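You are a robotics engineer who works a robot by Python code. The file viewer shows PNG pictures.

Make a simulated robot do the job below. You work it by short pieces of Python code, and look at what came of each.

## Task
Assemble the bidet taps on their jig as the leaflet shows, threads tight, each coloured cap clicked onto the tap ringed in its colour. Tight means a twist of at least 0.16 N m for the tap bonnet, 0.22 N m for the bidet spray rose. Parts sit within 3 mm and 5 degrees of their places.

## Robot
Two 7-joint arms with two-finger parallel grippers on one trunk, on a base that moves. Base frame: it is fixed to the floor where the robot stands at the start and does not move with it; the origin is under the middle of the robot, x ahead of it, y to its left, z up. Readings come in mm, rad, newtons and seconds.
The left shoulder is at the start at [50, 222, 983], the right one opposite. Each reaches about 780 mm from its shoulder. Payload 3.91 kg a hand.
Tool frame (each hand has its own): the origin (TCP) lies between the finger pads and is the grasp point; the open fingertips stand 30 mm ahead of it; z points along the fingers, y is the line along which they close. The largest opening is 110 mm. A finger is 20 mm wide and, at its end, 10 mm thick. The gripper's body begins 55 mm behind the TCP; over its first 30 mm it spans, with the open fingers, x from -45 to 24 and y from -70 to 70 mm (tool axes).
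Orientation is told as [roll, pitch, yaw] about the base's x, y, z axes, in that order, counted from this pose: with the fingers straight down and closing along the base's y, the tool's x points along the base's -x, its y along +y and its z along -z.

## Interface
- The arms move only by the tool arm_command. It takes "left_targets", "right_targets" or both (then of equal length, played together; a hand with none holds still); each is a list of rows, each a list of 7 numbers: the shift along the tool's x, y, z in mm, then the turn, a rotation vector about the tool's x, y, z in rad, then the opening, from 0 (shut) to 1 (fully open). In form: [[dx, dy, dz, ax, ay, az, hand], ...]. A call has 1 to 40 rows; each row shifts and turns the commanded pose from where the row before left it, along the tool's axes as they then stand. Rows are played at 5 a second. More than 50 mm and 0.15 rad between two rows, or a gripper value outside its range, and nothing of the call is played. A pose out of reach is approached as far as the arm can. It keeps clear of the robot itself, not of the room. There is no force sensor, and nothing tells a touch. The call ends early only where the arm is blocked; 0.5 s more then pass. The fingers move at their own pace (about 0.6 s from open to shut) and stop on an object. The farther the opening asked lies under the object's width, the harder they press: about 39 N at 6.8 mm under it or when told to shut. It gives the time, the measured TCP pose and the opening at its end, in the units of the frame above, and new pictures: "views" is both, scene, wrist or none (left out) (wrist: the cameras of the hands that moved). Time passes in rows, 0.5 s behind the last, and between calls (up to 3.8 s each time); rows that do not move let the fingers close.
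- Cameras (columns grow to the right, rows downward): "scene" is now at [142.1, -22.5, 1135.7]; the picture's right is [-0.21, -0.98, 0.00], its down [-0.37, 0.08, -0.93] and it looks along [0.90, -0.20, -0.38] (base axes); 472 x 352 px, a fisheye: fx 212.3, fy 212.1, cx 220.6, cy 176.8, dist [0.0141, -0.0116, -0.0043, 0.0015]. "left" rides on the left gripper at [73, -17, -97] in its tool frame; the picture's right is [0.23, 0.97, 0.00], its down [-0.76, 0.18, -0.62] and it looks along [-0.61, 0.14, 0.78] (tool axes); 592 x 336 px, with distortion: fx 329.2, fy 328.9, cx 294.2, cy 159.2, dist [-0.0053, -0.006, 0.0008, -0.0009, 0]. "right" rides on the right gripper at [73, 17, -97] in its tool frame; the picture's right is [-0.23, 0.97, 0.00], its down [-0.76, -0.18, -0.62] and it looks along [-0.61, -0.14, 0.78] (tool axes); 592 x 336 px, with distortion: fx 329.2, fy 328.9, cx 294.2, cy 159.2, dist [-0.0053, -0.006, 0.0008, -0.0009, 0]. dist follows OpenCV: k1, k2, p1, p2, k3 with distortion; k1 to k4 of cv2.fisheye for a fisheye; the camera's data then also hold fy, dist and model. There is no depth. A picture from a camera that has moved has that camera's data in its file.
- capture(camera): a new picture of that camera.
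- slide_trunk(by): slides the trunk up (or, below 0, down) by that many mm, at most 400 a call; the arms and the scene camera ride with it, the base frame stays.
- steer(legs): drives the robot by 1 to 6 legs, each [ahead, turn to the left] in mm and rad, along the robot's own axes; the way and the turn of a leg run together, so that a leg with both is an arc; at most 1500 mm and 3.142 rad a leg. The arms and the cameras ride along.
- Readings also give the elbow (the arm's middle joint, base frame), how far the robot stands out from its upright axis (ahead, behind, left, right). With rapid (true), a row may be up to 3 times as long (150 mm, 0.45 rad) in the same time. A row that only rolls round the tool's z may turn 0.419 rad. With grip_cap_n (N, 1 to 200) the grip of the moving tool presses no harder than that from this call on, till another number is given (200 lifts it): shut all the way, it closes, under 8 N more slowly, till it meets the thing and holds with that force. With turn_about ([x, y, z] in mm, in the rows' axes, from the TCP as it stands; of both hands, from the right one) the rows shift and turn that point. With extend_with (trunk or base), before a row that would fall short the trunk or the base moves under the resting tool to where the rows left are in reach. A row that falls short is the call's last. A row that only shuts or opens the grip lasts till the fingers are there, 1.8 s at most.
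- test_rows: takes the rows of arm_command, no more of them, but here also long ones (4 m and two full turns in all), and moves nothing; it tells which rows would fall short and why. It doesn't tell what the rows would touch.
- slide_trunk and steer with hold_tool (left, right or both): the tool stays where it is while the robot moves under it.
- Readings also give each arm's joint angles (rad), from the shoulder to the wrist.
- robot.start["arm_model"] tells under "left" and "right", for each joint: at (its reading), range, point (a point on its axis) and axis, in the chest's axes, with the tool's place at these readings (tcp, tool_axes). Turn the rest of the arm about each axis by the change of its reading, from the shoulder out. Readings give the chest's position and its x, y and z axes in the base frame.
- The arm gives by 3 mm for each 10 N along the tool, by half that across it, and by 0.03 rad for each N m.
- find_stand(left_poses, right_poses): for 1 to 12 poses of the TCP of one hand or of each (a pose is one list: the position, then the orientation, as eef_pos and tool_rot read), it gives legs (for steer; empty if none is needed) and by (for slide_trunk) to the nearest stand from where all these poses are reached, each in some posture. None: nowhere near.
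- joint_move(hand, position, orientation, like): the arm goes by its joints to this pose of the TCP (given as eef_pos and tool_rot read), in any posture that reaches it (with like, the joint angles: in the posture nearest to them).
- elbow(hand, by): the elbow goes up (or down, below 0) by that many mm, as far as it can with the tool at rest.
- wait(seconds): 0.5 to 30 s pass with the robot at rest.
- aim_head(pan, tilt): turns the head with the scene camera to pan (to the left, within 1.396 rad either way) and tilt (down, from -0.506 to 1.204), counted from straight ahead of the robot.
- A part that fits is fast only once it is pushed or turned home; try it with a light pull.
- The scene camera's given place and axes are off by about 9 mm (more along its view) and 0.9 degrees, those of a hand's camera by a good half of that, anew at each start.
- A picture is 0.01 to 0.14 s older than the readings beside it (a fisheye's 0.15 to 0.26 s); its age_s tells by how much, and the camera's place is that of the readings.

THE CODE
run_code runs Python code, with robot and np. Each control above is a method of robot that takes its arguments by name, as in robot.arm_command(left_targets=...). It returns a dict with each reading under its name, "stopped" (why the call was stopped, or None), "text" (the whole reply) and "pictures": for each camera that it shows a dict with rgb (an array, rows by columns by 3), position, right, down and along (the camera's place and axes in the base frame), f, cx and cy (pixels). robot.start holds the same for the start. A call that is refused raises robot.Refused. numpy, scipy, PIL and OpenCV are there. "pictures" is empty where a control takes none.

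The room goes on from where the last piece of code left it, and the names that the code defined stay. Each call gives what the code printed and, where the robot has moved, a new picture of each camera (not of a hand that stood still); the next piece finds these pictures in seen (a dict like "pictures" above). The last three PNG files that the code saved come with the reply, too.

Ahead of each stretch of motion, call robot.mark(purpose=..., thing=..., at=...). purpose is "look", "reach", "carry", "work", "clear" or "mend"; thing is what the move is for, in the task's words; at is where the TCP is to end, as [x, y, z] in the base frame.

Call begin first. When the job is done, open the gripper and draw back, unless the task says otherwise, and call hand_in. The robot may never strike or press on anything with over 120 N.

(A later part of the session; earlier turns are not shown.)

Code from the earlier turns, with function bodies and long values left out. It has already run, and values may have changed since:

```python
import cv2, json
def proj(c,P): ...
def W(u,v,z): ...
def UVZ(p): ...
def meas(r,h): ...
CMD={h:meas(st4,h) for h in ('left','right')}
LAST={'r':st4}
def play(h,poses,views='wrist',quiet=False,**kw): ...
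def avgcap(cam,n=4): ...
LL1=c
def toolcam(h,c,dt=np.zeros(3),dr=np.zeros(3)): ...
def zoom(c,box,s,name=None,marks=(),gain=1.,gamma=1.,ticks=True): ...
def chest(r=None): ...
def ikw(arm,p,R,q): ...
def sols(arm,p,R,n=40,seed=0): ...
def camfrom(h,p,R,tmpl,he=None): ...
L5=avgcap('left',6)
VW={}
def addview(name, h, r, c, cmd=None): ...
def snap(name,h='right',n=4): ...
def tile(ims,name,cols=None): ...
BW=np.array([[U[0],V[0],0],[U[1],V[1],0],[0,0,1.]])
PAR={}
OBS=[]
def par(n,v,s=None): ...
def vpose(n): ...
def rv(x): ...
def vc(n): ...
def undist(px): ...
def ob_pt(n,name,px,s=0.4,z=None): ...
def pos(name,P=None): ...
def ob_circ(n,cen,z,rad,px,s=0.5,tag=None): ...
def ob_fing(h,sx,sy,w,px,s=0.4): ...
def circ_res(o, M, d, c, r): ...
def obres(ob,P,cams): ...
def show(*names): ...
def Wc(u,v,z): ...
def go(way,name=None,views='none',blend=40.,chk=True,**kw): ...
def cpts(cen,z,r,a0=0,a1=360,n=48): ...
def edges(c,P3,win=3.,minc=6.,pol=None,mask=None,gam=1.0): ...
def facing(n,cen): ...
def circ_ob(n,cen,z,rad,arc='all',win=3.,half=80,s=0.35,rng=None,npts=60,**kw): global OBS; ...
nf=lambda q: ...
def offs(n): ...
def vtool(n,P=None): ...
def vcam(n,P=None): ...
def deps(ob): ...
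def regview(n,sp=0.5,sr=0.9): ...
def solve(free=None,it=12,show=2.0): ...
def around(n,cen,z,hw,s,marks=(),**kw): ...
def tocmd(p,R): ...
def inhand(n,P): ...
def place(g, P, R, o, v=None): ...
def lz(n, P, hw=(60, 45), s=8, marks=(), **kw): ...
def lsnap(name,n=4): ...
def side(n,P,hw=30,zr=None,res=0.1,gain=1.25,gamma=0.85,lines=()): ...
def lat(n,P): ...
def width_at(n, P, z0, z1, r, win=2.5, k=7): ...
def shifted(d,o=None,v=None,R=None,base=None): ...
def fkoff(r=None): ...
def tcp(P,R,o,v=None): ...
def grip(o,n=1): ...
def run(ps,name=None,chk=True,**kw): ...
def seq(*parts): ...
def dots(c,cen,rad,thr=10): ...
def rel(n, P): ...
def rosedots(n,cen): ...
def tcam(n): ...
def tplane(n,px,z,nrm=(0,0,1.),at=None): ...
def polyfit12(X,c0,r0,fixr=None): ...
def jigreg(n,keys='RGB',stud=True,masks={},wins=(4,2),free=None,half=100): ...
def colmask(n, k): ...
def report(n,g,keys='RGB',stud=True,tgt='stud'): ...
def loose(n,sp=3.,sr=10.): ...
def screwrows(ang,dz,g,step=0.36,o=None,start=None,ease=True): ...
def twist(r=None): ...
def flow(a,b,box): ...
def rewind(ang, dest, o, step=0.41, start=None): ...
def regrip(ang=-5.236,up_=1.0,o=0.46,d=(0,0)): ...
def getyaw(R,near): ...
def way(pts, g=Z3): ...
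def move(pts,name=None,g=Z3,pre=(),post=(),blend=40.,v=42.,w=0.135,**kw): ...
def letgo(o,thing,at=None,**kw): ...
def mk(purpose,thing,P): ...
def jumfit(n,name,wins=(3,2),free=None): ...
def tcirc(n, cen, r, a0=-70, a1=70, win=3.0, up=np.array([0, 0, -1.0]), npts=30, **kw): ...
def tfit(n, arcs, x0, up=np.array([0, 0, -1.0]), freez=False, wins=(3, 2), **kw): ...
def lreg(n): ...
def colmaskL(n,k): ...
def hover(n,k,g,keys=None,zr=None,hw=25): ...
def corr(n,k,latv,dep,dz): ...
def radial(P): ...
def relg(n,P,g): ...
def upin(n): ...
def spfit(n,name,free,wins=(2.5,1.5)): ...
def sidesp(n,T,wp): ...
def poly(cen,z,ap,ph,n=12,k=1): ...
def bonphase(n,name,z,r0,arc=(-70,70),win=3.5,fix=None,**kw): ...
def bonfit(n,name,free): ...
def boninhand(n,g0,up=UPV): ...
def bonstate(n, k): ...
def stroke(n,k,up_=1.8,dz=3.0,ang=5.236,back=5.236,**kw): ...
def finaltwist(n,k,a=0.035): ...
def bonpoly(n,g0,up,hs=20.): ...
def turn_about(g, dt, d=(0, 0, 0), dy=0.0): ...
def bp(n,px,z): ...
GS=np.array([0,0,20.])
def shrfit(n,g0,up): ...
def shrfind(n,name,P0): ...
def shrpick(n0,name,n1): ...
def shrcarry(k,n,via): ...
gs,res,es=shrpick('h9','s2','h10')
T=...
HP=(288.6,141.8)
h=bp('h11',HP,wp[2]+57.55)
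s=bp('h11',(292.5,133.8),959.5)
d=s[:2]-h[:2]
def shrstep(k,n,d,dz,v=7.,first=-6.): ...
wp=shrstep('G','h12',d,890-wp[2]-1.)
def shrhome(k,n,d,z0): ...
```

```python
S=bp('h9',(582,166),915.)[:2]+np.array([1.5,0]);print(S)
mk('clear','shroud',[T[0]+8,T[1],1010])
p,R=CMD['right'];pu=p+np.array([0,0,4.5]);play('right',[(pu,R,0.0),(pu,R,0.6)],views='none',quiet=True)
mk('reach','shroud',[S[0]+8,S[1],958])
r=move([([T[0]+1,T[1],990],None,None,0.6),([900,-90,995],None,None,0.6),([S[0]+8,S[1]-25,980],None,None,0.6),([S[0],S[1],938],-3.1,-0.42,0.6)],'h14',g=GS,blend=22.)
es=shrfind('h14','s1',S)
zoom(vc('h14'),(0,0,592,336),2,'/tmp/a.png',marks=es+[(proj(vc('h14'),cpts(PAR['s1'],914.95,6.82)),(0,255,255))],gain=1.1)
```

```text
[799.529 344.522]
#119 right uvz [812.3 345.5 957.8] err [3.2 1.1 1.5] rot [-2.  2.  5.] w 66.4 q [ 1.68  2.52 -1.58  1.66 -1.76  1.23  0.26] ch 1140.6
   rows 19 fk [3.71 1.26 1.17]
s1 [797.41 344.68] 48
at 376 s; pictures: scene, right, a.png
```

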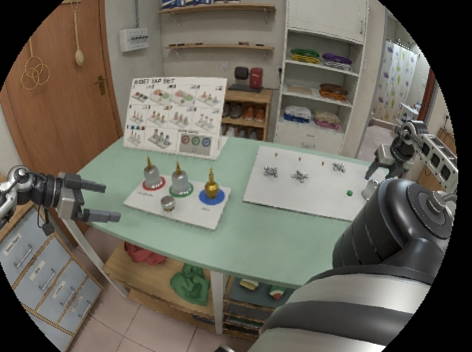

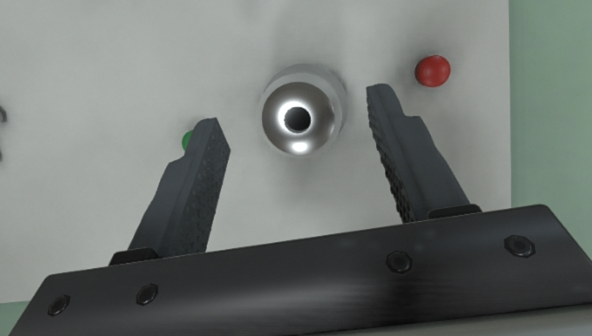

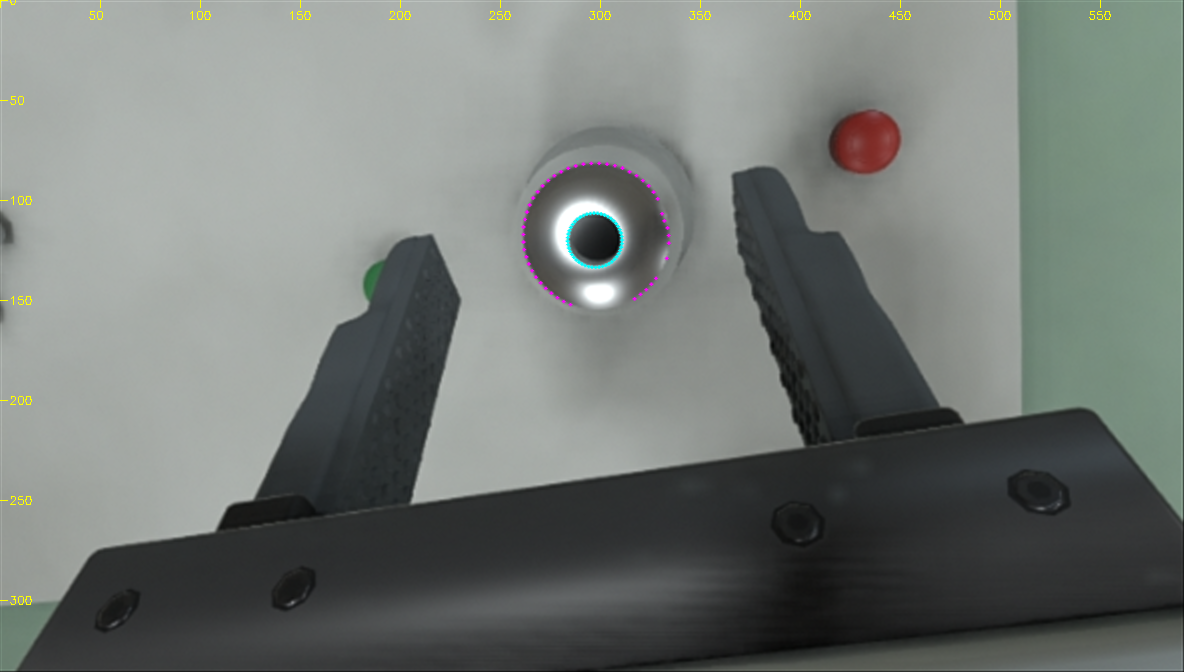

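```python
gs,res,es=shrpick('h14','s1','h15')
if res<0.1 and len(es[0])>15 and 44<LAST['r']['right_width']<48:
    T=PAR['tapB'];wp=shrcarry('B','h16',[([905,-20,990],None,None,None)])
```

```text
[ -2.117   0.155 -45.   ]
#120 right uvz [808.  344.  911.6] err [ 1.  -0.6  0.3] rot [-2. -2.  4.] w 46.6 q [ 1.77  2.52 -1.72  1.62 -1.83  1.14  0.25] ch 1145.0
   rows 4 fk [0.43 0.52 2.8 ]
in hand [-16.55  -0.03  52.86] 0.026 28 46.6
#121 right uvz [ 951.9 -146.9  964.1] err [0.  1.3 1.5] rot [-2. -2.  4.] w 46.2 q [ 1.32  1.24 -1.3   2.02 -2.04  1.75  1.83] ch 1144.3
   rows 20 fk [-0.17 -0.04  1.58]
h16 part [ 946.2  -148.39  910.31] off [ 2.71 -0.38] lateral 1.47 depth -2.30 | e [ 1.09 -0.57  2.33] [-2.6 -2.   8.8] [53, 38, 33]
at 383 s; pictures: scene, right, a.png
```

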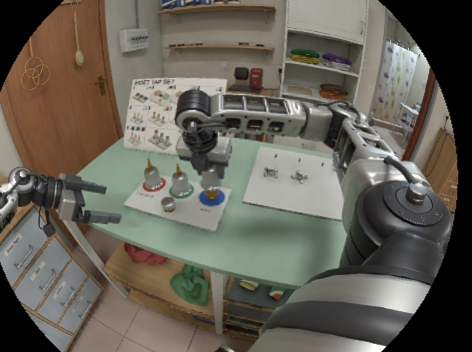

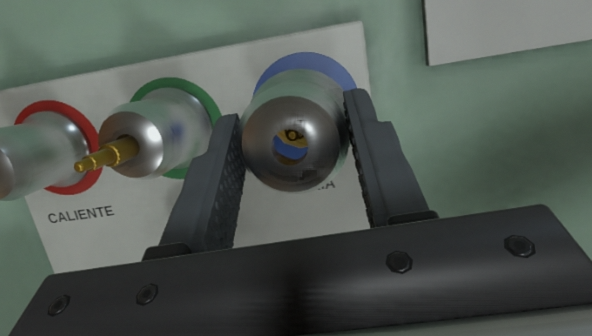

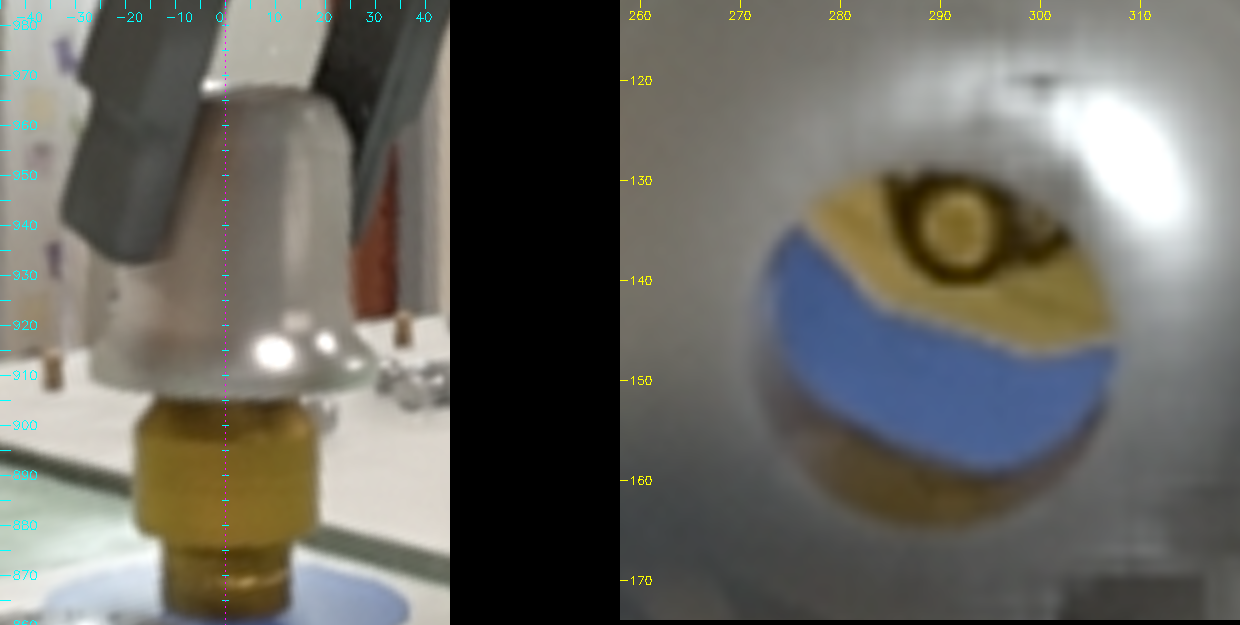

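```python
HP=(289.2,147.3)
h=bp('h16',HP,wp[2]+57.55);s=bp('h16',(292.0,134.8),959.5);print(h,s,wp)
d=s[:2]-h[:2]
mk('carry','shroud',[T[0]+8,T[1],945])
wp=shrstep('B','h17',d,890-wp[2]-0.5,first=-3.)
```

```text
[ 946.156 -148.268  967.864] [ 943.094 -147.483  959.5  ] [ 946.195 -148.386  910.314]
#122 right uvz [ 949.5 -147.   942.6] err [0.7 0.5 0.8] rot [-2. -2.  4.] w 46.2 q [ 1.28  1.25 -1.32  2.01 -2.07  1.7   1.83] ch 1144.3
   rows 4 fk [-1.08  1.15  1.38]
h17 part [ 942.51 -146.96  889.25] off [-0.98  1.05] lateral 0.16 depth 1.42 | e [0.5  0.06 2.07] [-3.1 -2.   8. ] [41, 40, 33]
at 384 s; pictures: scene, right, a.png
```

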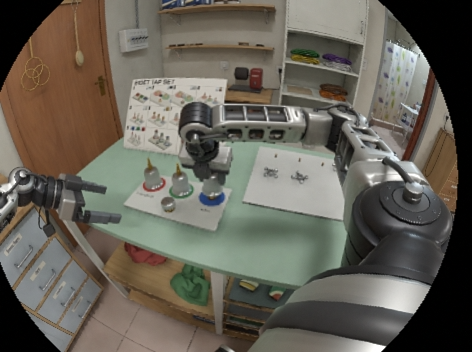

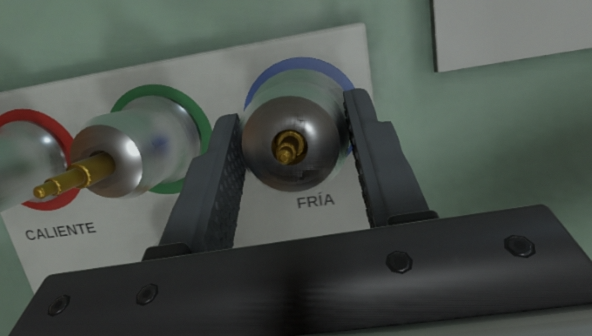

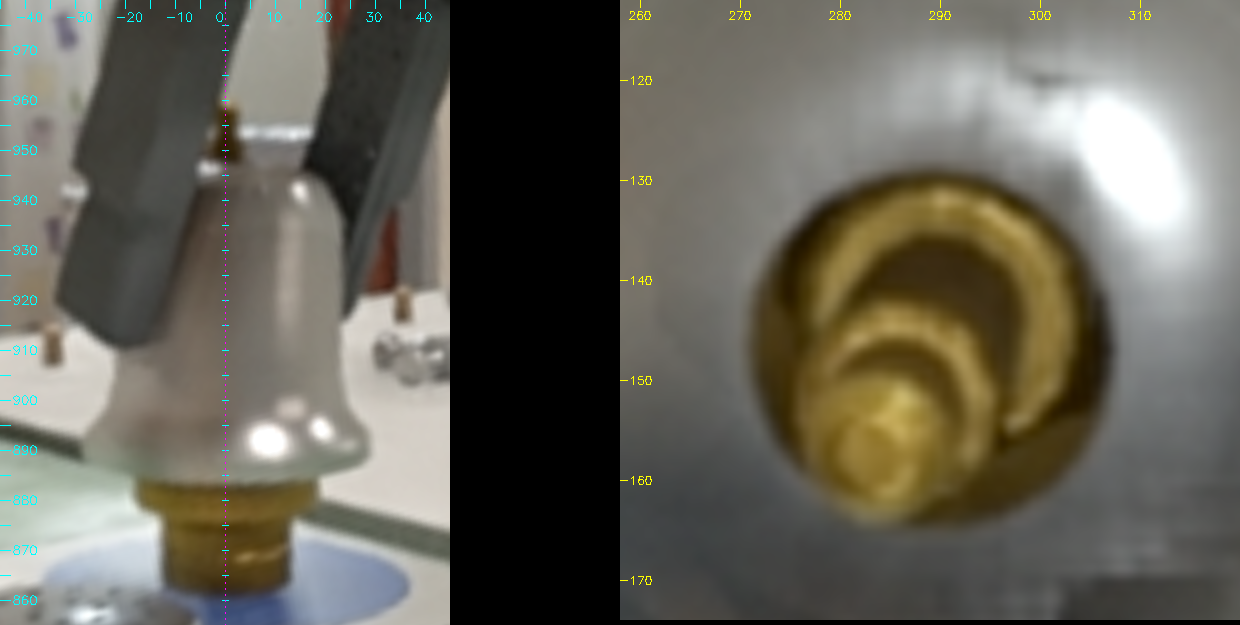

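```python
h=bp('h17',HP,wp[2]+57.55);s=(bp('h17',(285.7,152.3),952.3)+bp('h17',(290,144.5),938.))/2;print(h,s)
d=(s[:2]-h[:2])*0.9
def shrhome(k,n,d,z0):
    f0=fkoff()[2]
    r=move([(('d',[d[0],d[1],-1.]),None,None,None,4.),(('d',[0,0,-9.]),None,None,None,3.)],None,grip_cap_n=20,blend=0.1)
    f1=fkoff()[2];e1=UVZ(meas(r,'right')[0]-CMD['right'][0])[2]
    if (f1-f0)+(e1-f0)>5.: print('LOADED',f0,f1,e1);snap(n);return hover(n,k,gs)[0]
    mk('work','shroud',[T[0]+8,T[1],914])
    r=move([(('d',[0,0,863.9-(z0-10)+2]),None,None,None,8.),(('d',[0,0,-7.]),None,None,None,3.5)],n,grip_cap_n=25,blend=0.1)
    lsnap(n+'L');lreg(n+'L');regview(n,5,5)
    tile([side(n+'L',[*T,920],hw=45,zr=(850,975),res=0.2,lines=(0,)),zoom(vc(n),(200,40,400,240),3.1,gain=1.4,gamma=0.8)],'/tmp/a.png')
shrhome('B','h18',d,wp[2])
```

```text
[ 942.478 -146.889  946.8  ] [ 943.1   -147.653  945.15 ]
#123 right uvz [ 948.1 -148.3  933.6] err [-1.2 -0.1  1.8] rot [-3. -2.  4.] w 46.2 q [ 1.25  1.24 -1.34  2.01 -2.09  1.67  1.84] ch 1144.3
   rows 4 fk [-1.52  0.94  1.16]
#124 right uvz [ 949.3 -148.3  918.8] err [-0.1 -0.1  7.4] rot [-1.  1.  5.] w 46.1 q [ 1.22  1.24 -1.35  2.   -2.12  1.64  1.86] ch 1145.2
   rows 4 fk [ 0.24 -0.72  6.85]
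at 386 s; pictures: scene, right, a.png
```

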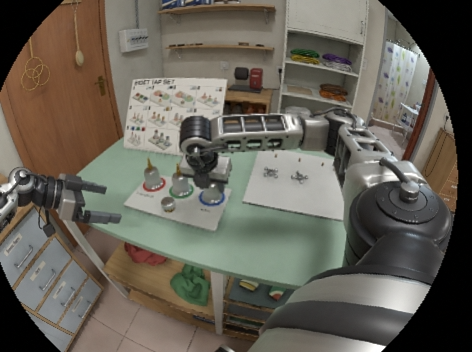

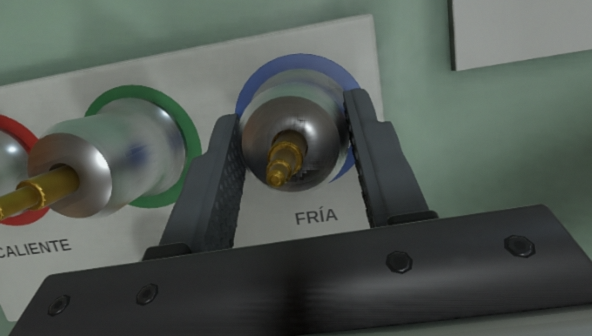

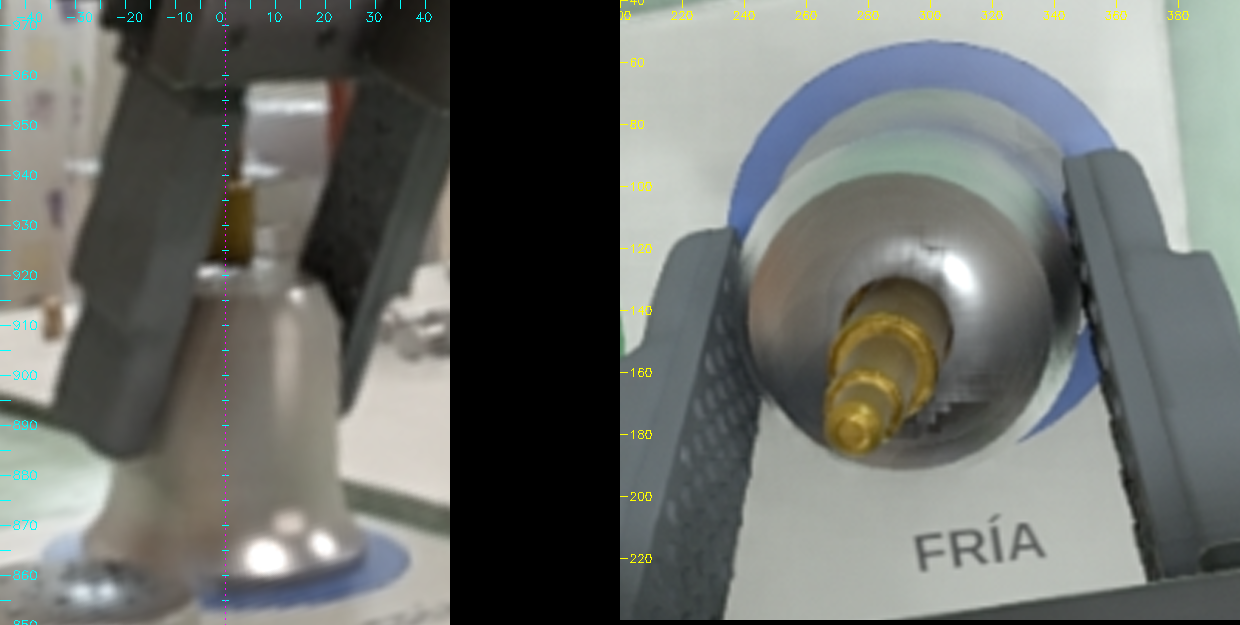

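```python
def topdown(n,P,z,hw=38,res=0.2,gain=1.4,gamma=0.8):
    # picture's right = +v, down = +u
    c=vc(n);a=np.arange(-hw,hw,res);A,Bq=np.meshgrid(a,a)
    X=np.c_[P[0]+Bq.ravel(),P[1]+A.ravel(),np.full(A.size,z)]@BW.T;uv=proj(c,X).astype(np.float32)
    src=np.clip(255*(np.clip(np.asarray(c['rgb'],np.float32)*gain,0,255)/255)**gamma,0,255).astype(np.uint8)
    im=cv2.remap(src,uv[:,0].reshape(A.shape),uv[:,1].reshape(A.shape),cv2.INTER_CUBIC)
    for t in range(-int(hw//10)*10,int(hw)+1,10):
        k=int(round((t+hw)/res));cv2.line(im,(k,0),(k,7),(0,255,255),1);cv2.line(im,(0,k),(7,k),(0,255,255),1)
    k=int(round(hw/res));cv2.drawMarker(im,(k,k),(255,0,255),0,7,1);cv2.putText(im,n,(10,24),0,0.5,(255,255,0),1);return im
for nm in ('han3','han2','han1'):
    cand=[];P=PAR[nm][:2]
    for n in VW:
        if n.endswith('L') or n.startswith('L'): continue
        try:
            c=vc(n);X=W(*P,864);q=proj(c,X);v=c['position']-X;dist=np.linalg.norm(v)
            if 20<q[0]<570 and 20<q[1]<260-0.1*q[0] and dist<330 and -v@c['along']>0: cand.append((dist,n,q.round(),round(np.degrees(np.arccos(v[2]/dist)))))
        except Exception as e: pass
    cand.sort();print(nm,P.round(1),[(round(d),n,tuple(q),a) for d,n,q,a in cand])
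    tile([topdown(n,P,864.2,res=0.25) for d,n,q,a in cand[:8]],'/tmp/%s.png'%nm,4)
```

```text
han3 [778.7  -0.9] [(197, 'b2', (np.float64(542.0), np.float64(142.0)), 50), (212, 'b1', (np.float64(517.0), np.float64(114.0)), 45), (224, 'b38', (np.float64(312.0), np.float64(189.0)), 48), (225, 'b37', (np.float64(335.0), np.float64(218.0)), 47), (226, 'b36', (np.float64(321.0), np.float64(200.0)), 47), (305, 'w1', (np.float64(303.0), np.float64(147.0)), 37), (317, 'h9', (np.float64(30.0), np.float64(183.0)), 47)]
han2 [776.   96.1] [(178, 'j7', (np.float64(68.0), np.float64(55.0)), 39), (202, 'j6', (np.float64(97.0), np.float64(34.0)), 34), (219, 'h10', (np.float64(109.0), np.float64(186.0)), 39), (237, 'b1', (np.float64(390.0), np.float64(217.0)), 51), (255, 'h9', (np.float64(148.0), np.float64(162.0)), 33), (261, 'w2', (np.float64(166.0), np.float64(239.0)), 55), (323, 'w1', (np.float64(201.0), np.float64(156.0)), 41)]
han1 [670.3 250.4] [(185, 's13', (np.float64(416.0), np.float64(74.0)), 23), (197, 's12', (np.float64(408.0), np.float64(69.0)), 21), (248, 'j6', (np.float64(352.0), np.float64(203.0)), 47), (289, 'j11', (np.float64(31.0), np.float64(189.0)), 51)]
at 386 s; pictures: han3.png, han2.png, han1.png
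```

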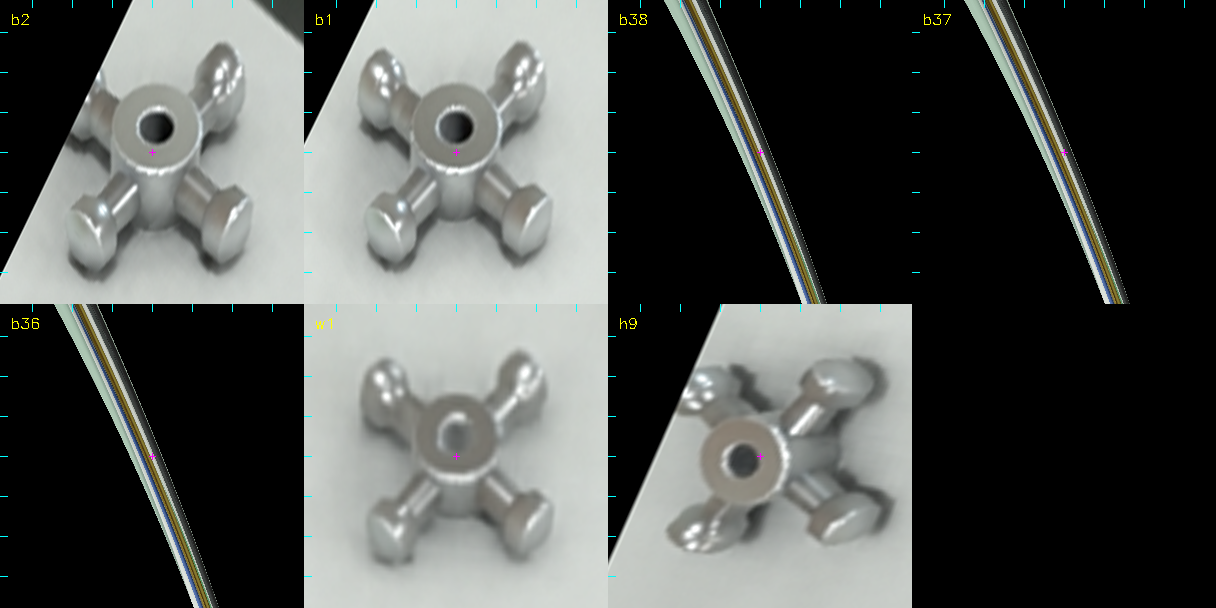

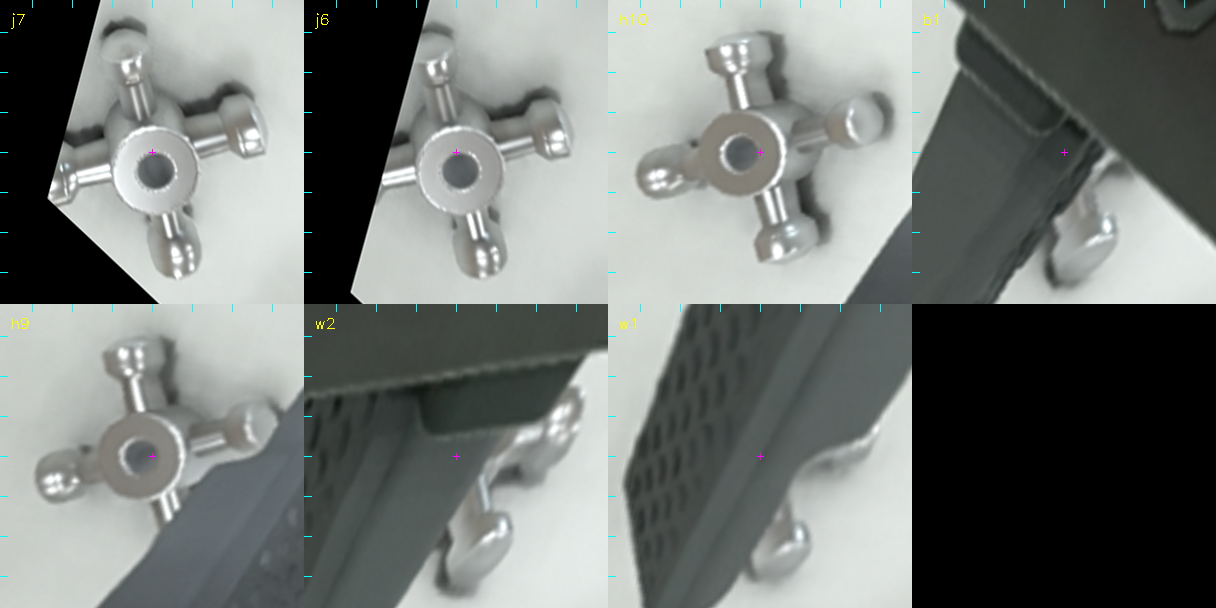

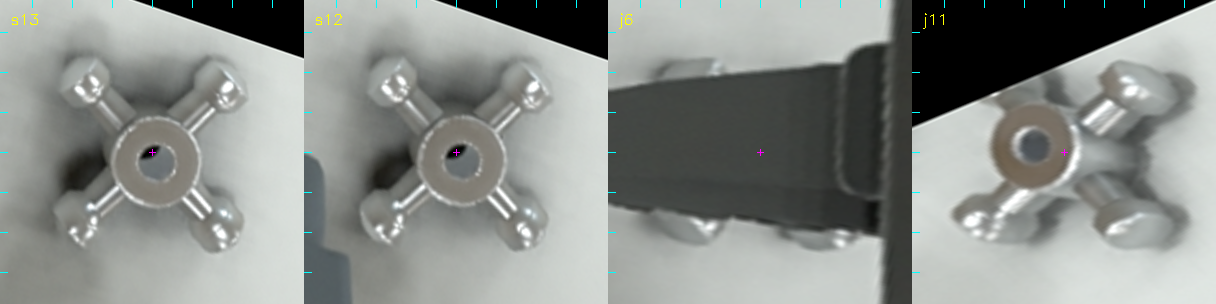

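```python
def rect4(c,quad,Wd,H,gain=1.4):
    K=np.array([[329.2,0,294.2],[0,328.9,159.2],[0,0,1]]);img=np.clip(np.asarray(c['rgb'],np.float32)*gain,0,255).astype(np.uint8)
    M=cv2.getPerspectiveTransform(np.float32([[0,0],[Wd,0],[Wd,H],[0,H]]),np.float32(quad))
    return cv2.warpPerspective(img,M,(Wd,H),flags=cv2.INTER_CUBIC|cv2.WARP_INVERSE_MAP)
a=zoom(LL1,(130,0,300,60),7.5,gain=1.35)
b=zoom(L5,(330,98,430,165),9,gain=1.35)
tile([a,b],'/tmp/a.png',1)
```

```text
at 386 s; pictures: a.png
```

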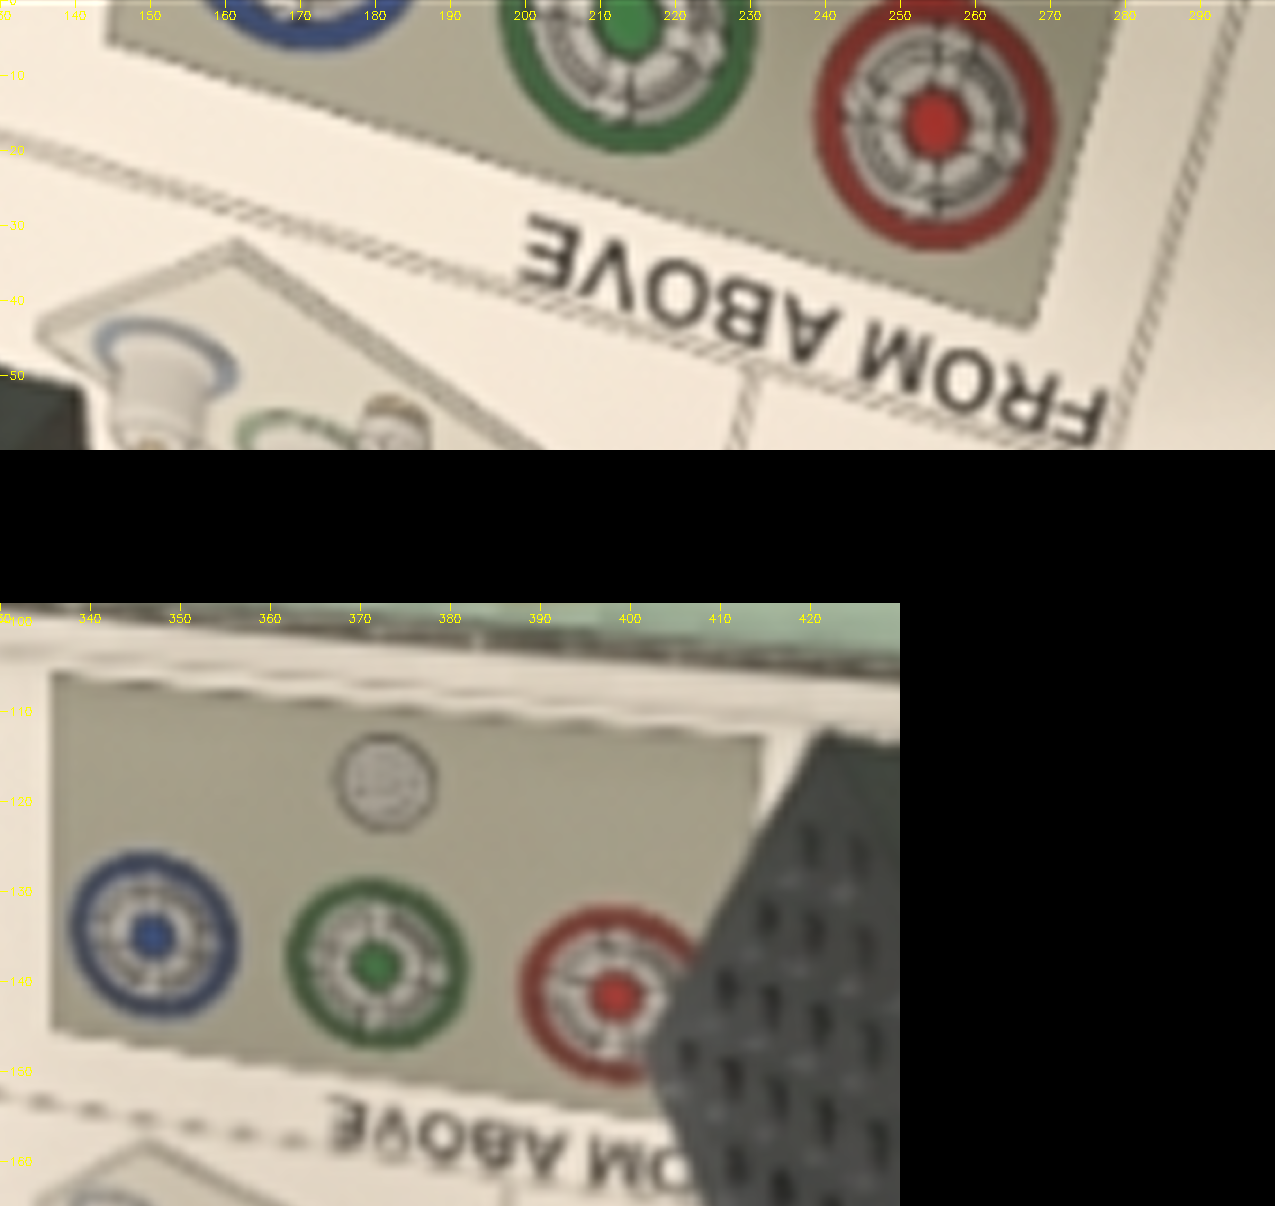

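```python
GH=np.array([-2.5,0,26.]);S=PAR['han3'][:2]
mk('clear','shroud',[T[0]+8,T[1],1010])
p,R=CMD['right'];pu=p+np.array([0,0,4.5]);play('right',[(pu,R,0.0),(pu,R,0.6)],views='none',quiet=True)
mk('reach','cross handle',[S[0]+8,S[1]-6,920])
r=move([([T[0]-1,T[1],982],None,None,0.62),([S[0]+25,S[1]-20,950],-2.42,-0.31,0.68),([S[0]+1,S[1],896],-2.32,-0.3,0.68)],'n1',g=GH,blend=22.)
regview('n1',1.5,3.)
a=zoom(vc('n1'),(140,0,460,260),2.6,gain=1.2);b=topdown('n1',S,864.2,res=0.12)
tile([a,b],'/tmp/a.png')
```

```text
#126 right uvz [783.6   5.7 923.4] err [-0.4  3.1  2.2] rot [ 1. -0.  7.] w 74.2 q [ 1.29  1.76 -1.47  1.61 -1.58  1.1   0.2 ] ch 1142.1
   rows 11 fk [-0.15  2.5   1.61]
at 389 s; pictures: scene, right, a.png
```

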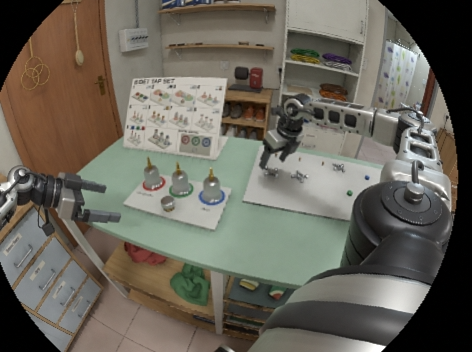

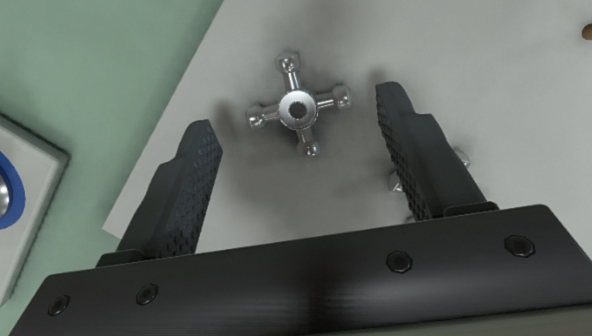

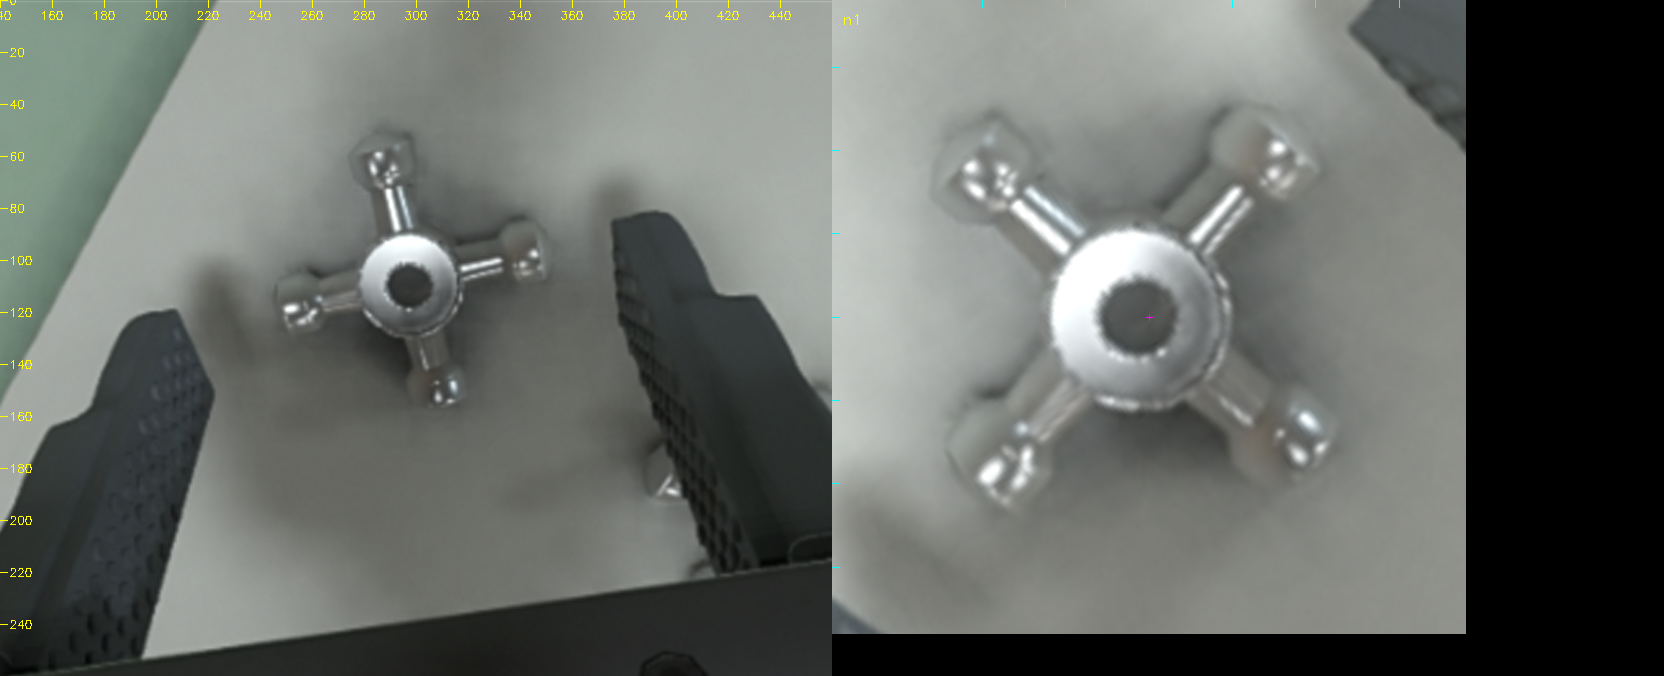

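```python
par('rhub',[10.7]);par('rhh',[4.5]);par('zh',[870.9])
def hanfind(n,name,px):
    regview(n,1.5,3.);par(name,bp(n,px,870.9)[:2])
    for win in (3,2):
        es=[circ_ob(n,name,'zh','rhh','all',win,pol=(0.33,0.33,0.33))];solve([name,'rhh'],show=9)
    OBS[:]=[o for o in OBS if o.get('cen')!=name];print(name,PAR[name].round(2),PAR['rhh'].round(2),len(es[0]));return es
es=hanfind('n1','H3',(297.5,109.7))
zoom(vc('n1'),(272,84,324,136),14,'/tmp/a.png',marks=es+[(proj(vc('n1'),cpts(PAR['H3'],870.9,10.7)),(0,255,255))],gain=1.1)
print(relg('n1',[*PAR['H3'],864.15],GH))
```

```text
H3 [777.04  -2.92] [4.56] 60
[ -2.613  -1.997 -31.85 ]
at 389 s; pictures: a.png
```

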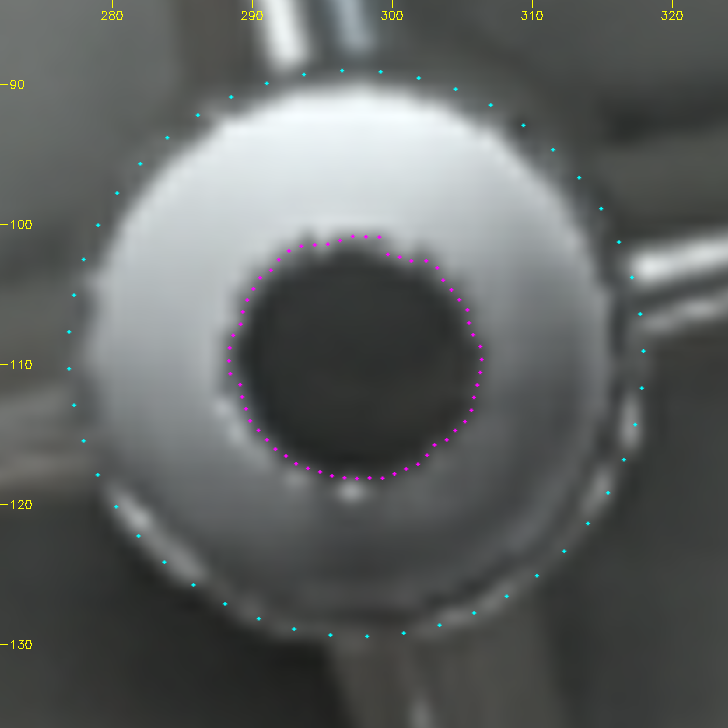

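```python
def gpos(g): return UVZ(CMD['right'][0]+CMD['right'][1]@g)
P=gpos(GH)+np.array([-2.3,-1.6,-33.2]);print(P)
mk('reach','cross handle',P+[5,5,25])
r=move([(P,-2.293,None,0.62,18.)],'n2',g=GH,post=(0.0,),grip_cap_n=25)
regview('n2',1.5,3.);up=upin('n2')
def haninhand(n,g0,up):
    g=np.array(g0,float)
    for i in range(2): g,res,es=tfit(n,[(0,4.5,0,350)],g,up,wins=(4,2),pol=(0.33,0.33,0.33))
    return g,res,es
gt,res,es=haninhand('n2',inhand('n2',[*PAR['H3'],869.5]),up);print(gt,res,len(es[0]))
a=zoom(vc('n2'),(200,40,400,200),4,gain=1.2,marks=es)
tile([a],'/tmp/a.png')
```

```text
[778.134  -2.85  862.382]
#127 right uvz [782.7   2.2 890.5] err [0.3 1.4 3. ] rot [-3.  4.  8.] w 58.1 q [ 1.24  1.73 -1.53  1.58 -1.58  0.99  0.17] ch 1142.0
   rows 4 fk [-0.71  2.86  1.97]
[-0.781  0.163 19.081] 0.077 26
at 391 s; pictures: scene, right, a.png
```

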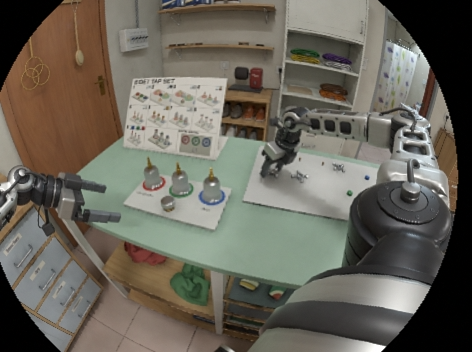

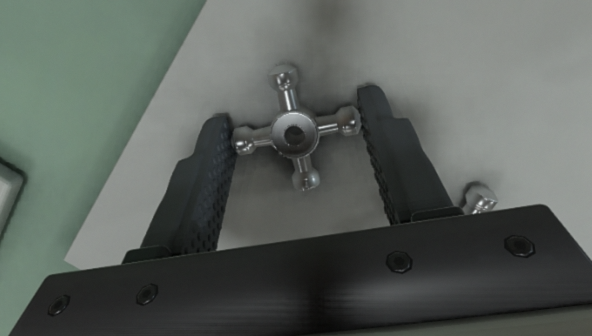

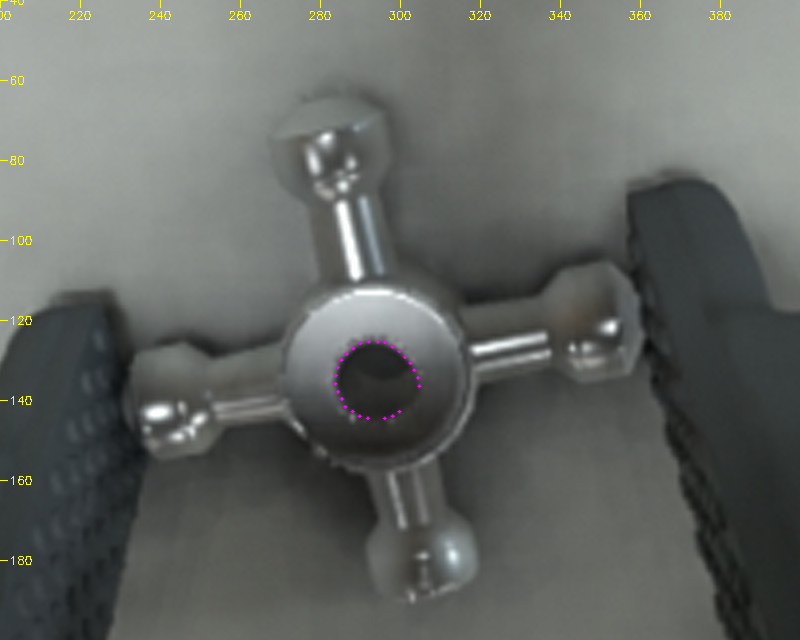

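```python
TS={'R':np.array([942.8,-337.56]),'G':np.array([943.05,-242.76]),'B':np.array([943.1,-147.55])}
gh=gt-13.5*up;T=PAR['tapR'];Bv=np.array([1.2,0.2]);YQ=-np.pi
mk('carry','cross handle',[T[0]+8,T[1],995])
P0=gpos(gh)
r=move([([P0[0]+4,P0[1]-4,915],None,None,None),([885,-150,990],-2.85,None,None),([*(TS['R']+Bv),992],YQ,None,None),([*(TS['R']+Bv),964],None,None,None,14.)],'n3',g=gh,blend=16.,grip_cap_n=25)
wp,ed=hover('n3','R',gh)
a=side('n3L',[*T,950],hw=45,zr=(915,1010),res=0.15,lines=(0,))
b2=zoom(vc('n3'),(225,55,370,200),4.4,gain=1.4,gamma=0.8)
tile([a,b2],'/tmp/a.png')
```

```text
#128 right uvz [ 945.1 -339.8  994.7] err [-3.8 -1.5 -0.6] rot [-2.  1.  5.] w 58.1 q [ 1.51  0.58 -1.32  1.09 -2.02  1.75  1.58] ch 1143.6
   rows 15 fk [-1.67 -1.03  1.46]
n3 part [ 941.95 -337.29  964.39] off [-0.92  0.31] lateral 0.11 depth 0.96 | e [-2.05  0.    0.38] [-3.2  0.1  7.4] [51, 57, 38]
at 395 s; pictures: scene, right, a.png
```

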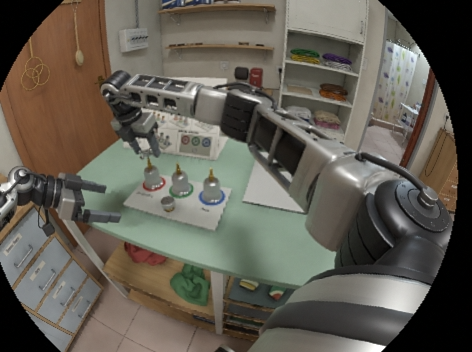

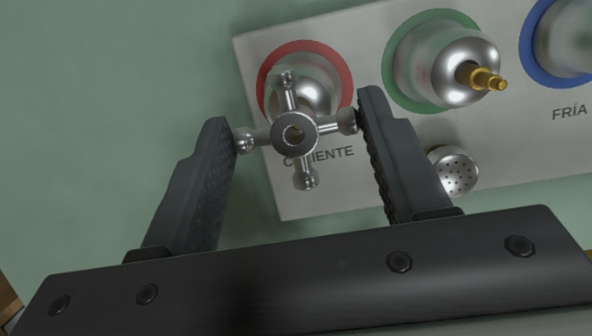

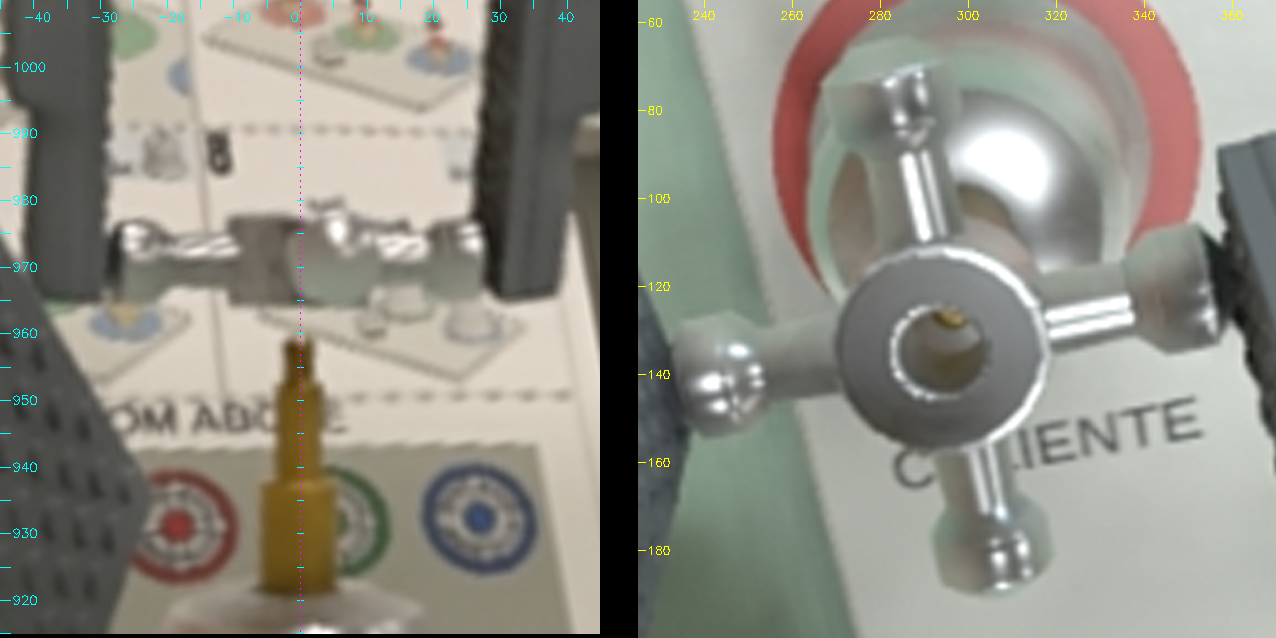

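```python
HP=(294.0,135.2)
h=bp('n3',HP,wp[2]+13.5);s=bp('n3',(296.2,125.8),959.5);print(h,s,wp)
d=(s[:2]+TS['R'])/2-h[:2];print(d)
def hanview(n,T):
    a=side(n+'L',[*T,950],hw=45,zr=(915,1010),res=0.15,lines=(0,))
    b2=zoom(vc(n),(268,108,322,162),11.7,gain=1.4,gamma=0.8)
    tile([a,b2],'/tmp/a.png')
r=move([(('d',[d[0],d[1],-3.]),None,None,None,4.),(('d',[0,0,-7.]),None,None,None,4.)],'n4',blend=0.1,grip_cap_n=25)
wp,ed=hover('n4','R',gh);hanview('n4',T)
```

```text
[ 941.962 -337.33   977.885] [ 942.965 -337.67   959.5  ] [ 941.949 -337.29   964.385]
[ 0.921 -0.285]
#129 right uvz [ 947.2 -338.9  987.3] err [-2.6 -0.3  2. ] rot [-4.  1.  4.] w 58.1 q [ 1.5   0.59 -1.33  1.09 -2.02  1.74  1.59] ch 1143.6
   rows 3 fk [-1.98 -0.38  2.14]
n4 part [ 942.99 -336.95  955.14] off [0.12 0.64] lateral 0.66 depth 0.01 | e [-1.92  0.6   1.14] [-4.4  0.1  6.5] [50, 58, 34]
at 396 s; pictures: scene, right, a.png
```

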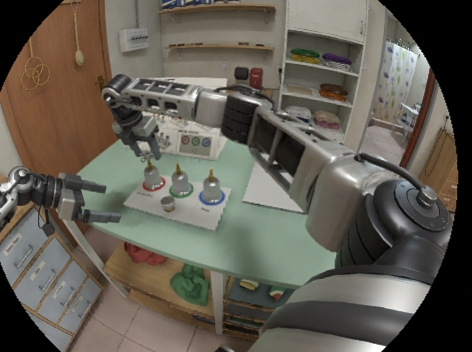

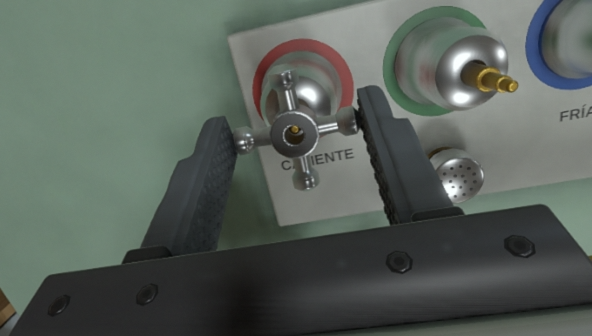

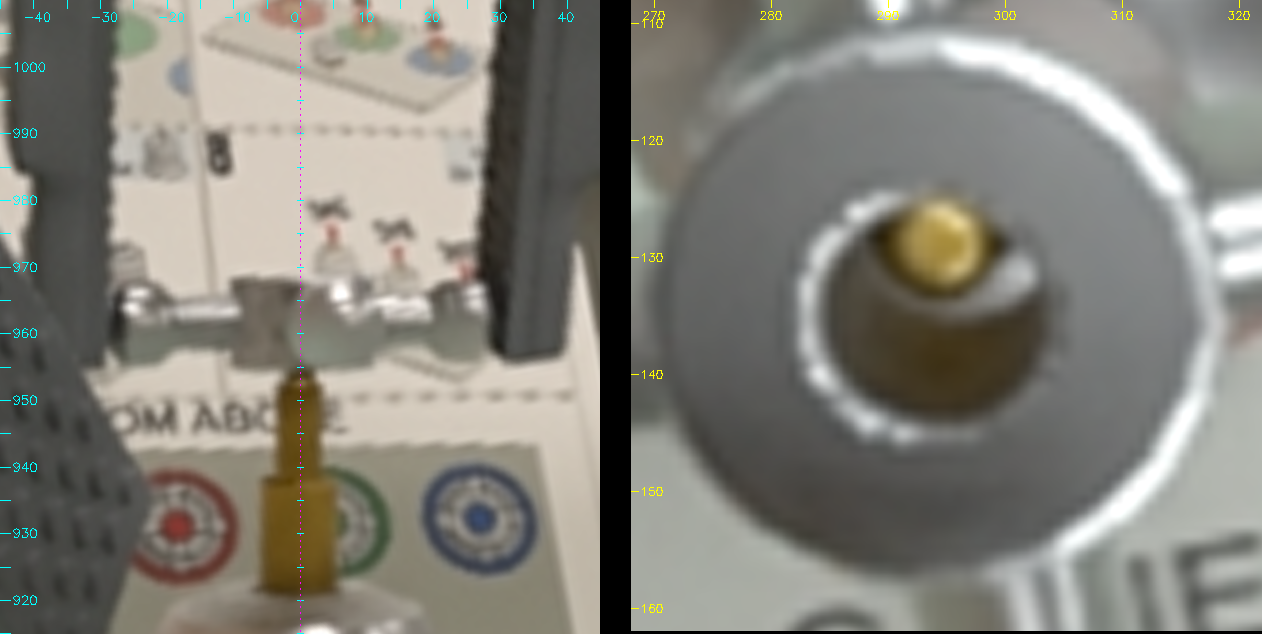

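```python
HP=(294.2,134.6)
h=bp('n4',HP,wp[2]+13.5);s=bp('n4',(294.6,128.7),959.5);print(h,s,wp)
d=(s[:2]-h[:2]);print(d)
r=move([(('d',[d[0]*0.8,d[1]*0.8,-1.]),None,None,None,4.),(('d',[0,0,-5.5]),None,None,None,2.)],'n5',blend=0.1,grip_cap_n=25)
wp,ed=hover('n5','R',gh);hanview('n5',T)
```

```text
[ 942.753 -336.865  968.642] [ 942.723 -337.255  959.5  ] [ 942.988 -336.952  955.142]
[-0.03 -0.39]
#130 right uvz [ 947.5 -339.   982.1] err [-2.3 -0.1  3.3] rot [-2.  1.  4.] w 58.1 q [ 1.48  0.58 -1.33  1.09 -2.03  1.72  1.59] ch 1143.6
   rows 4 fk [-0.45 -0.99  1.88]
n5 part [ 943.46 -338.22  949.08] off [ 0.59 -0.62] lateral -0.49 depth -0.70 | e [-1.42 -0.3   1.58] [-2.7  0.1  6.9] [48, 56, 32]
at 397 s; pictures: scene, right, a.png
```

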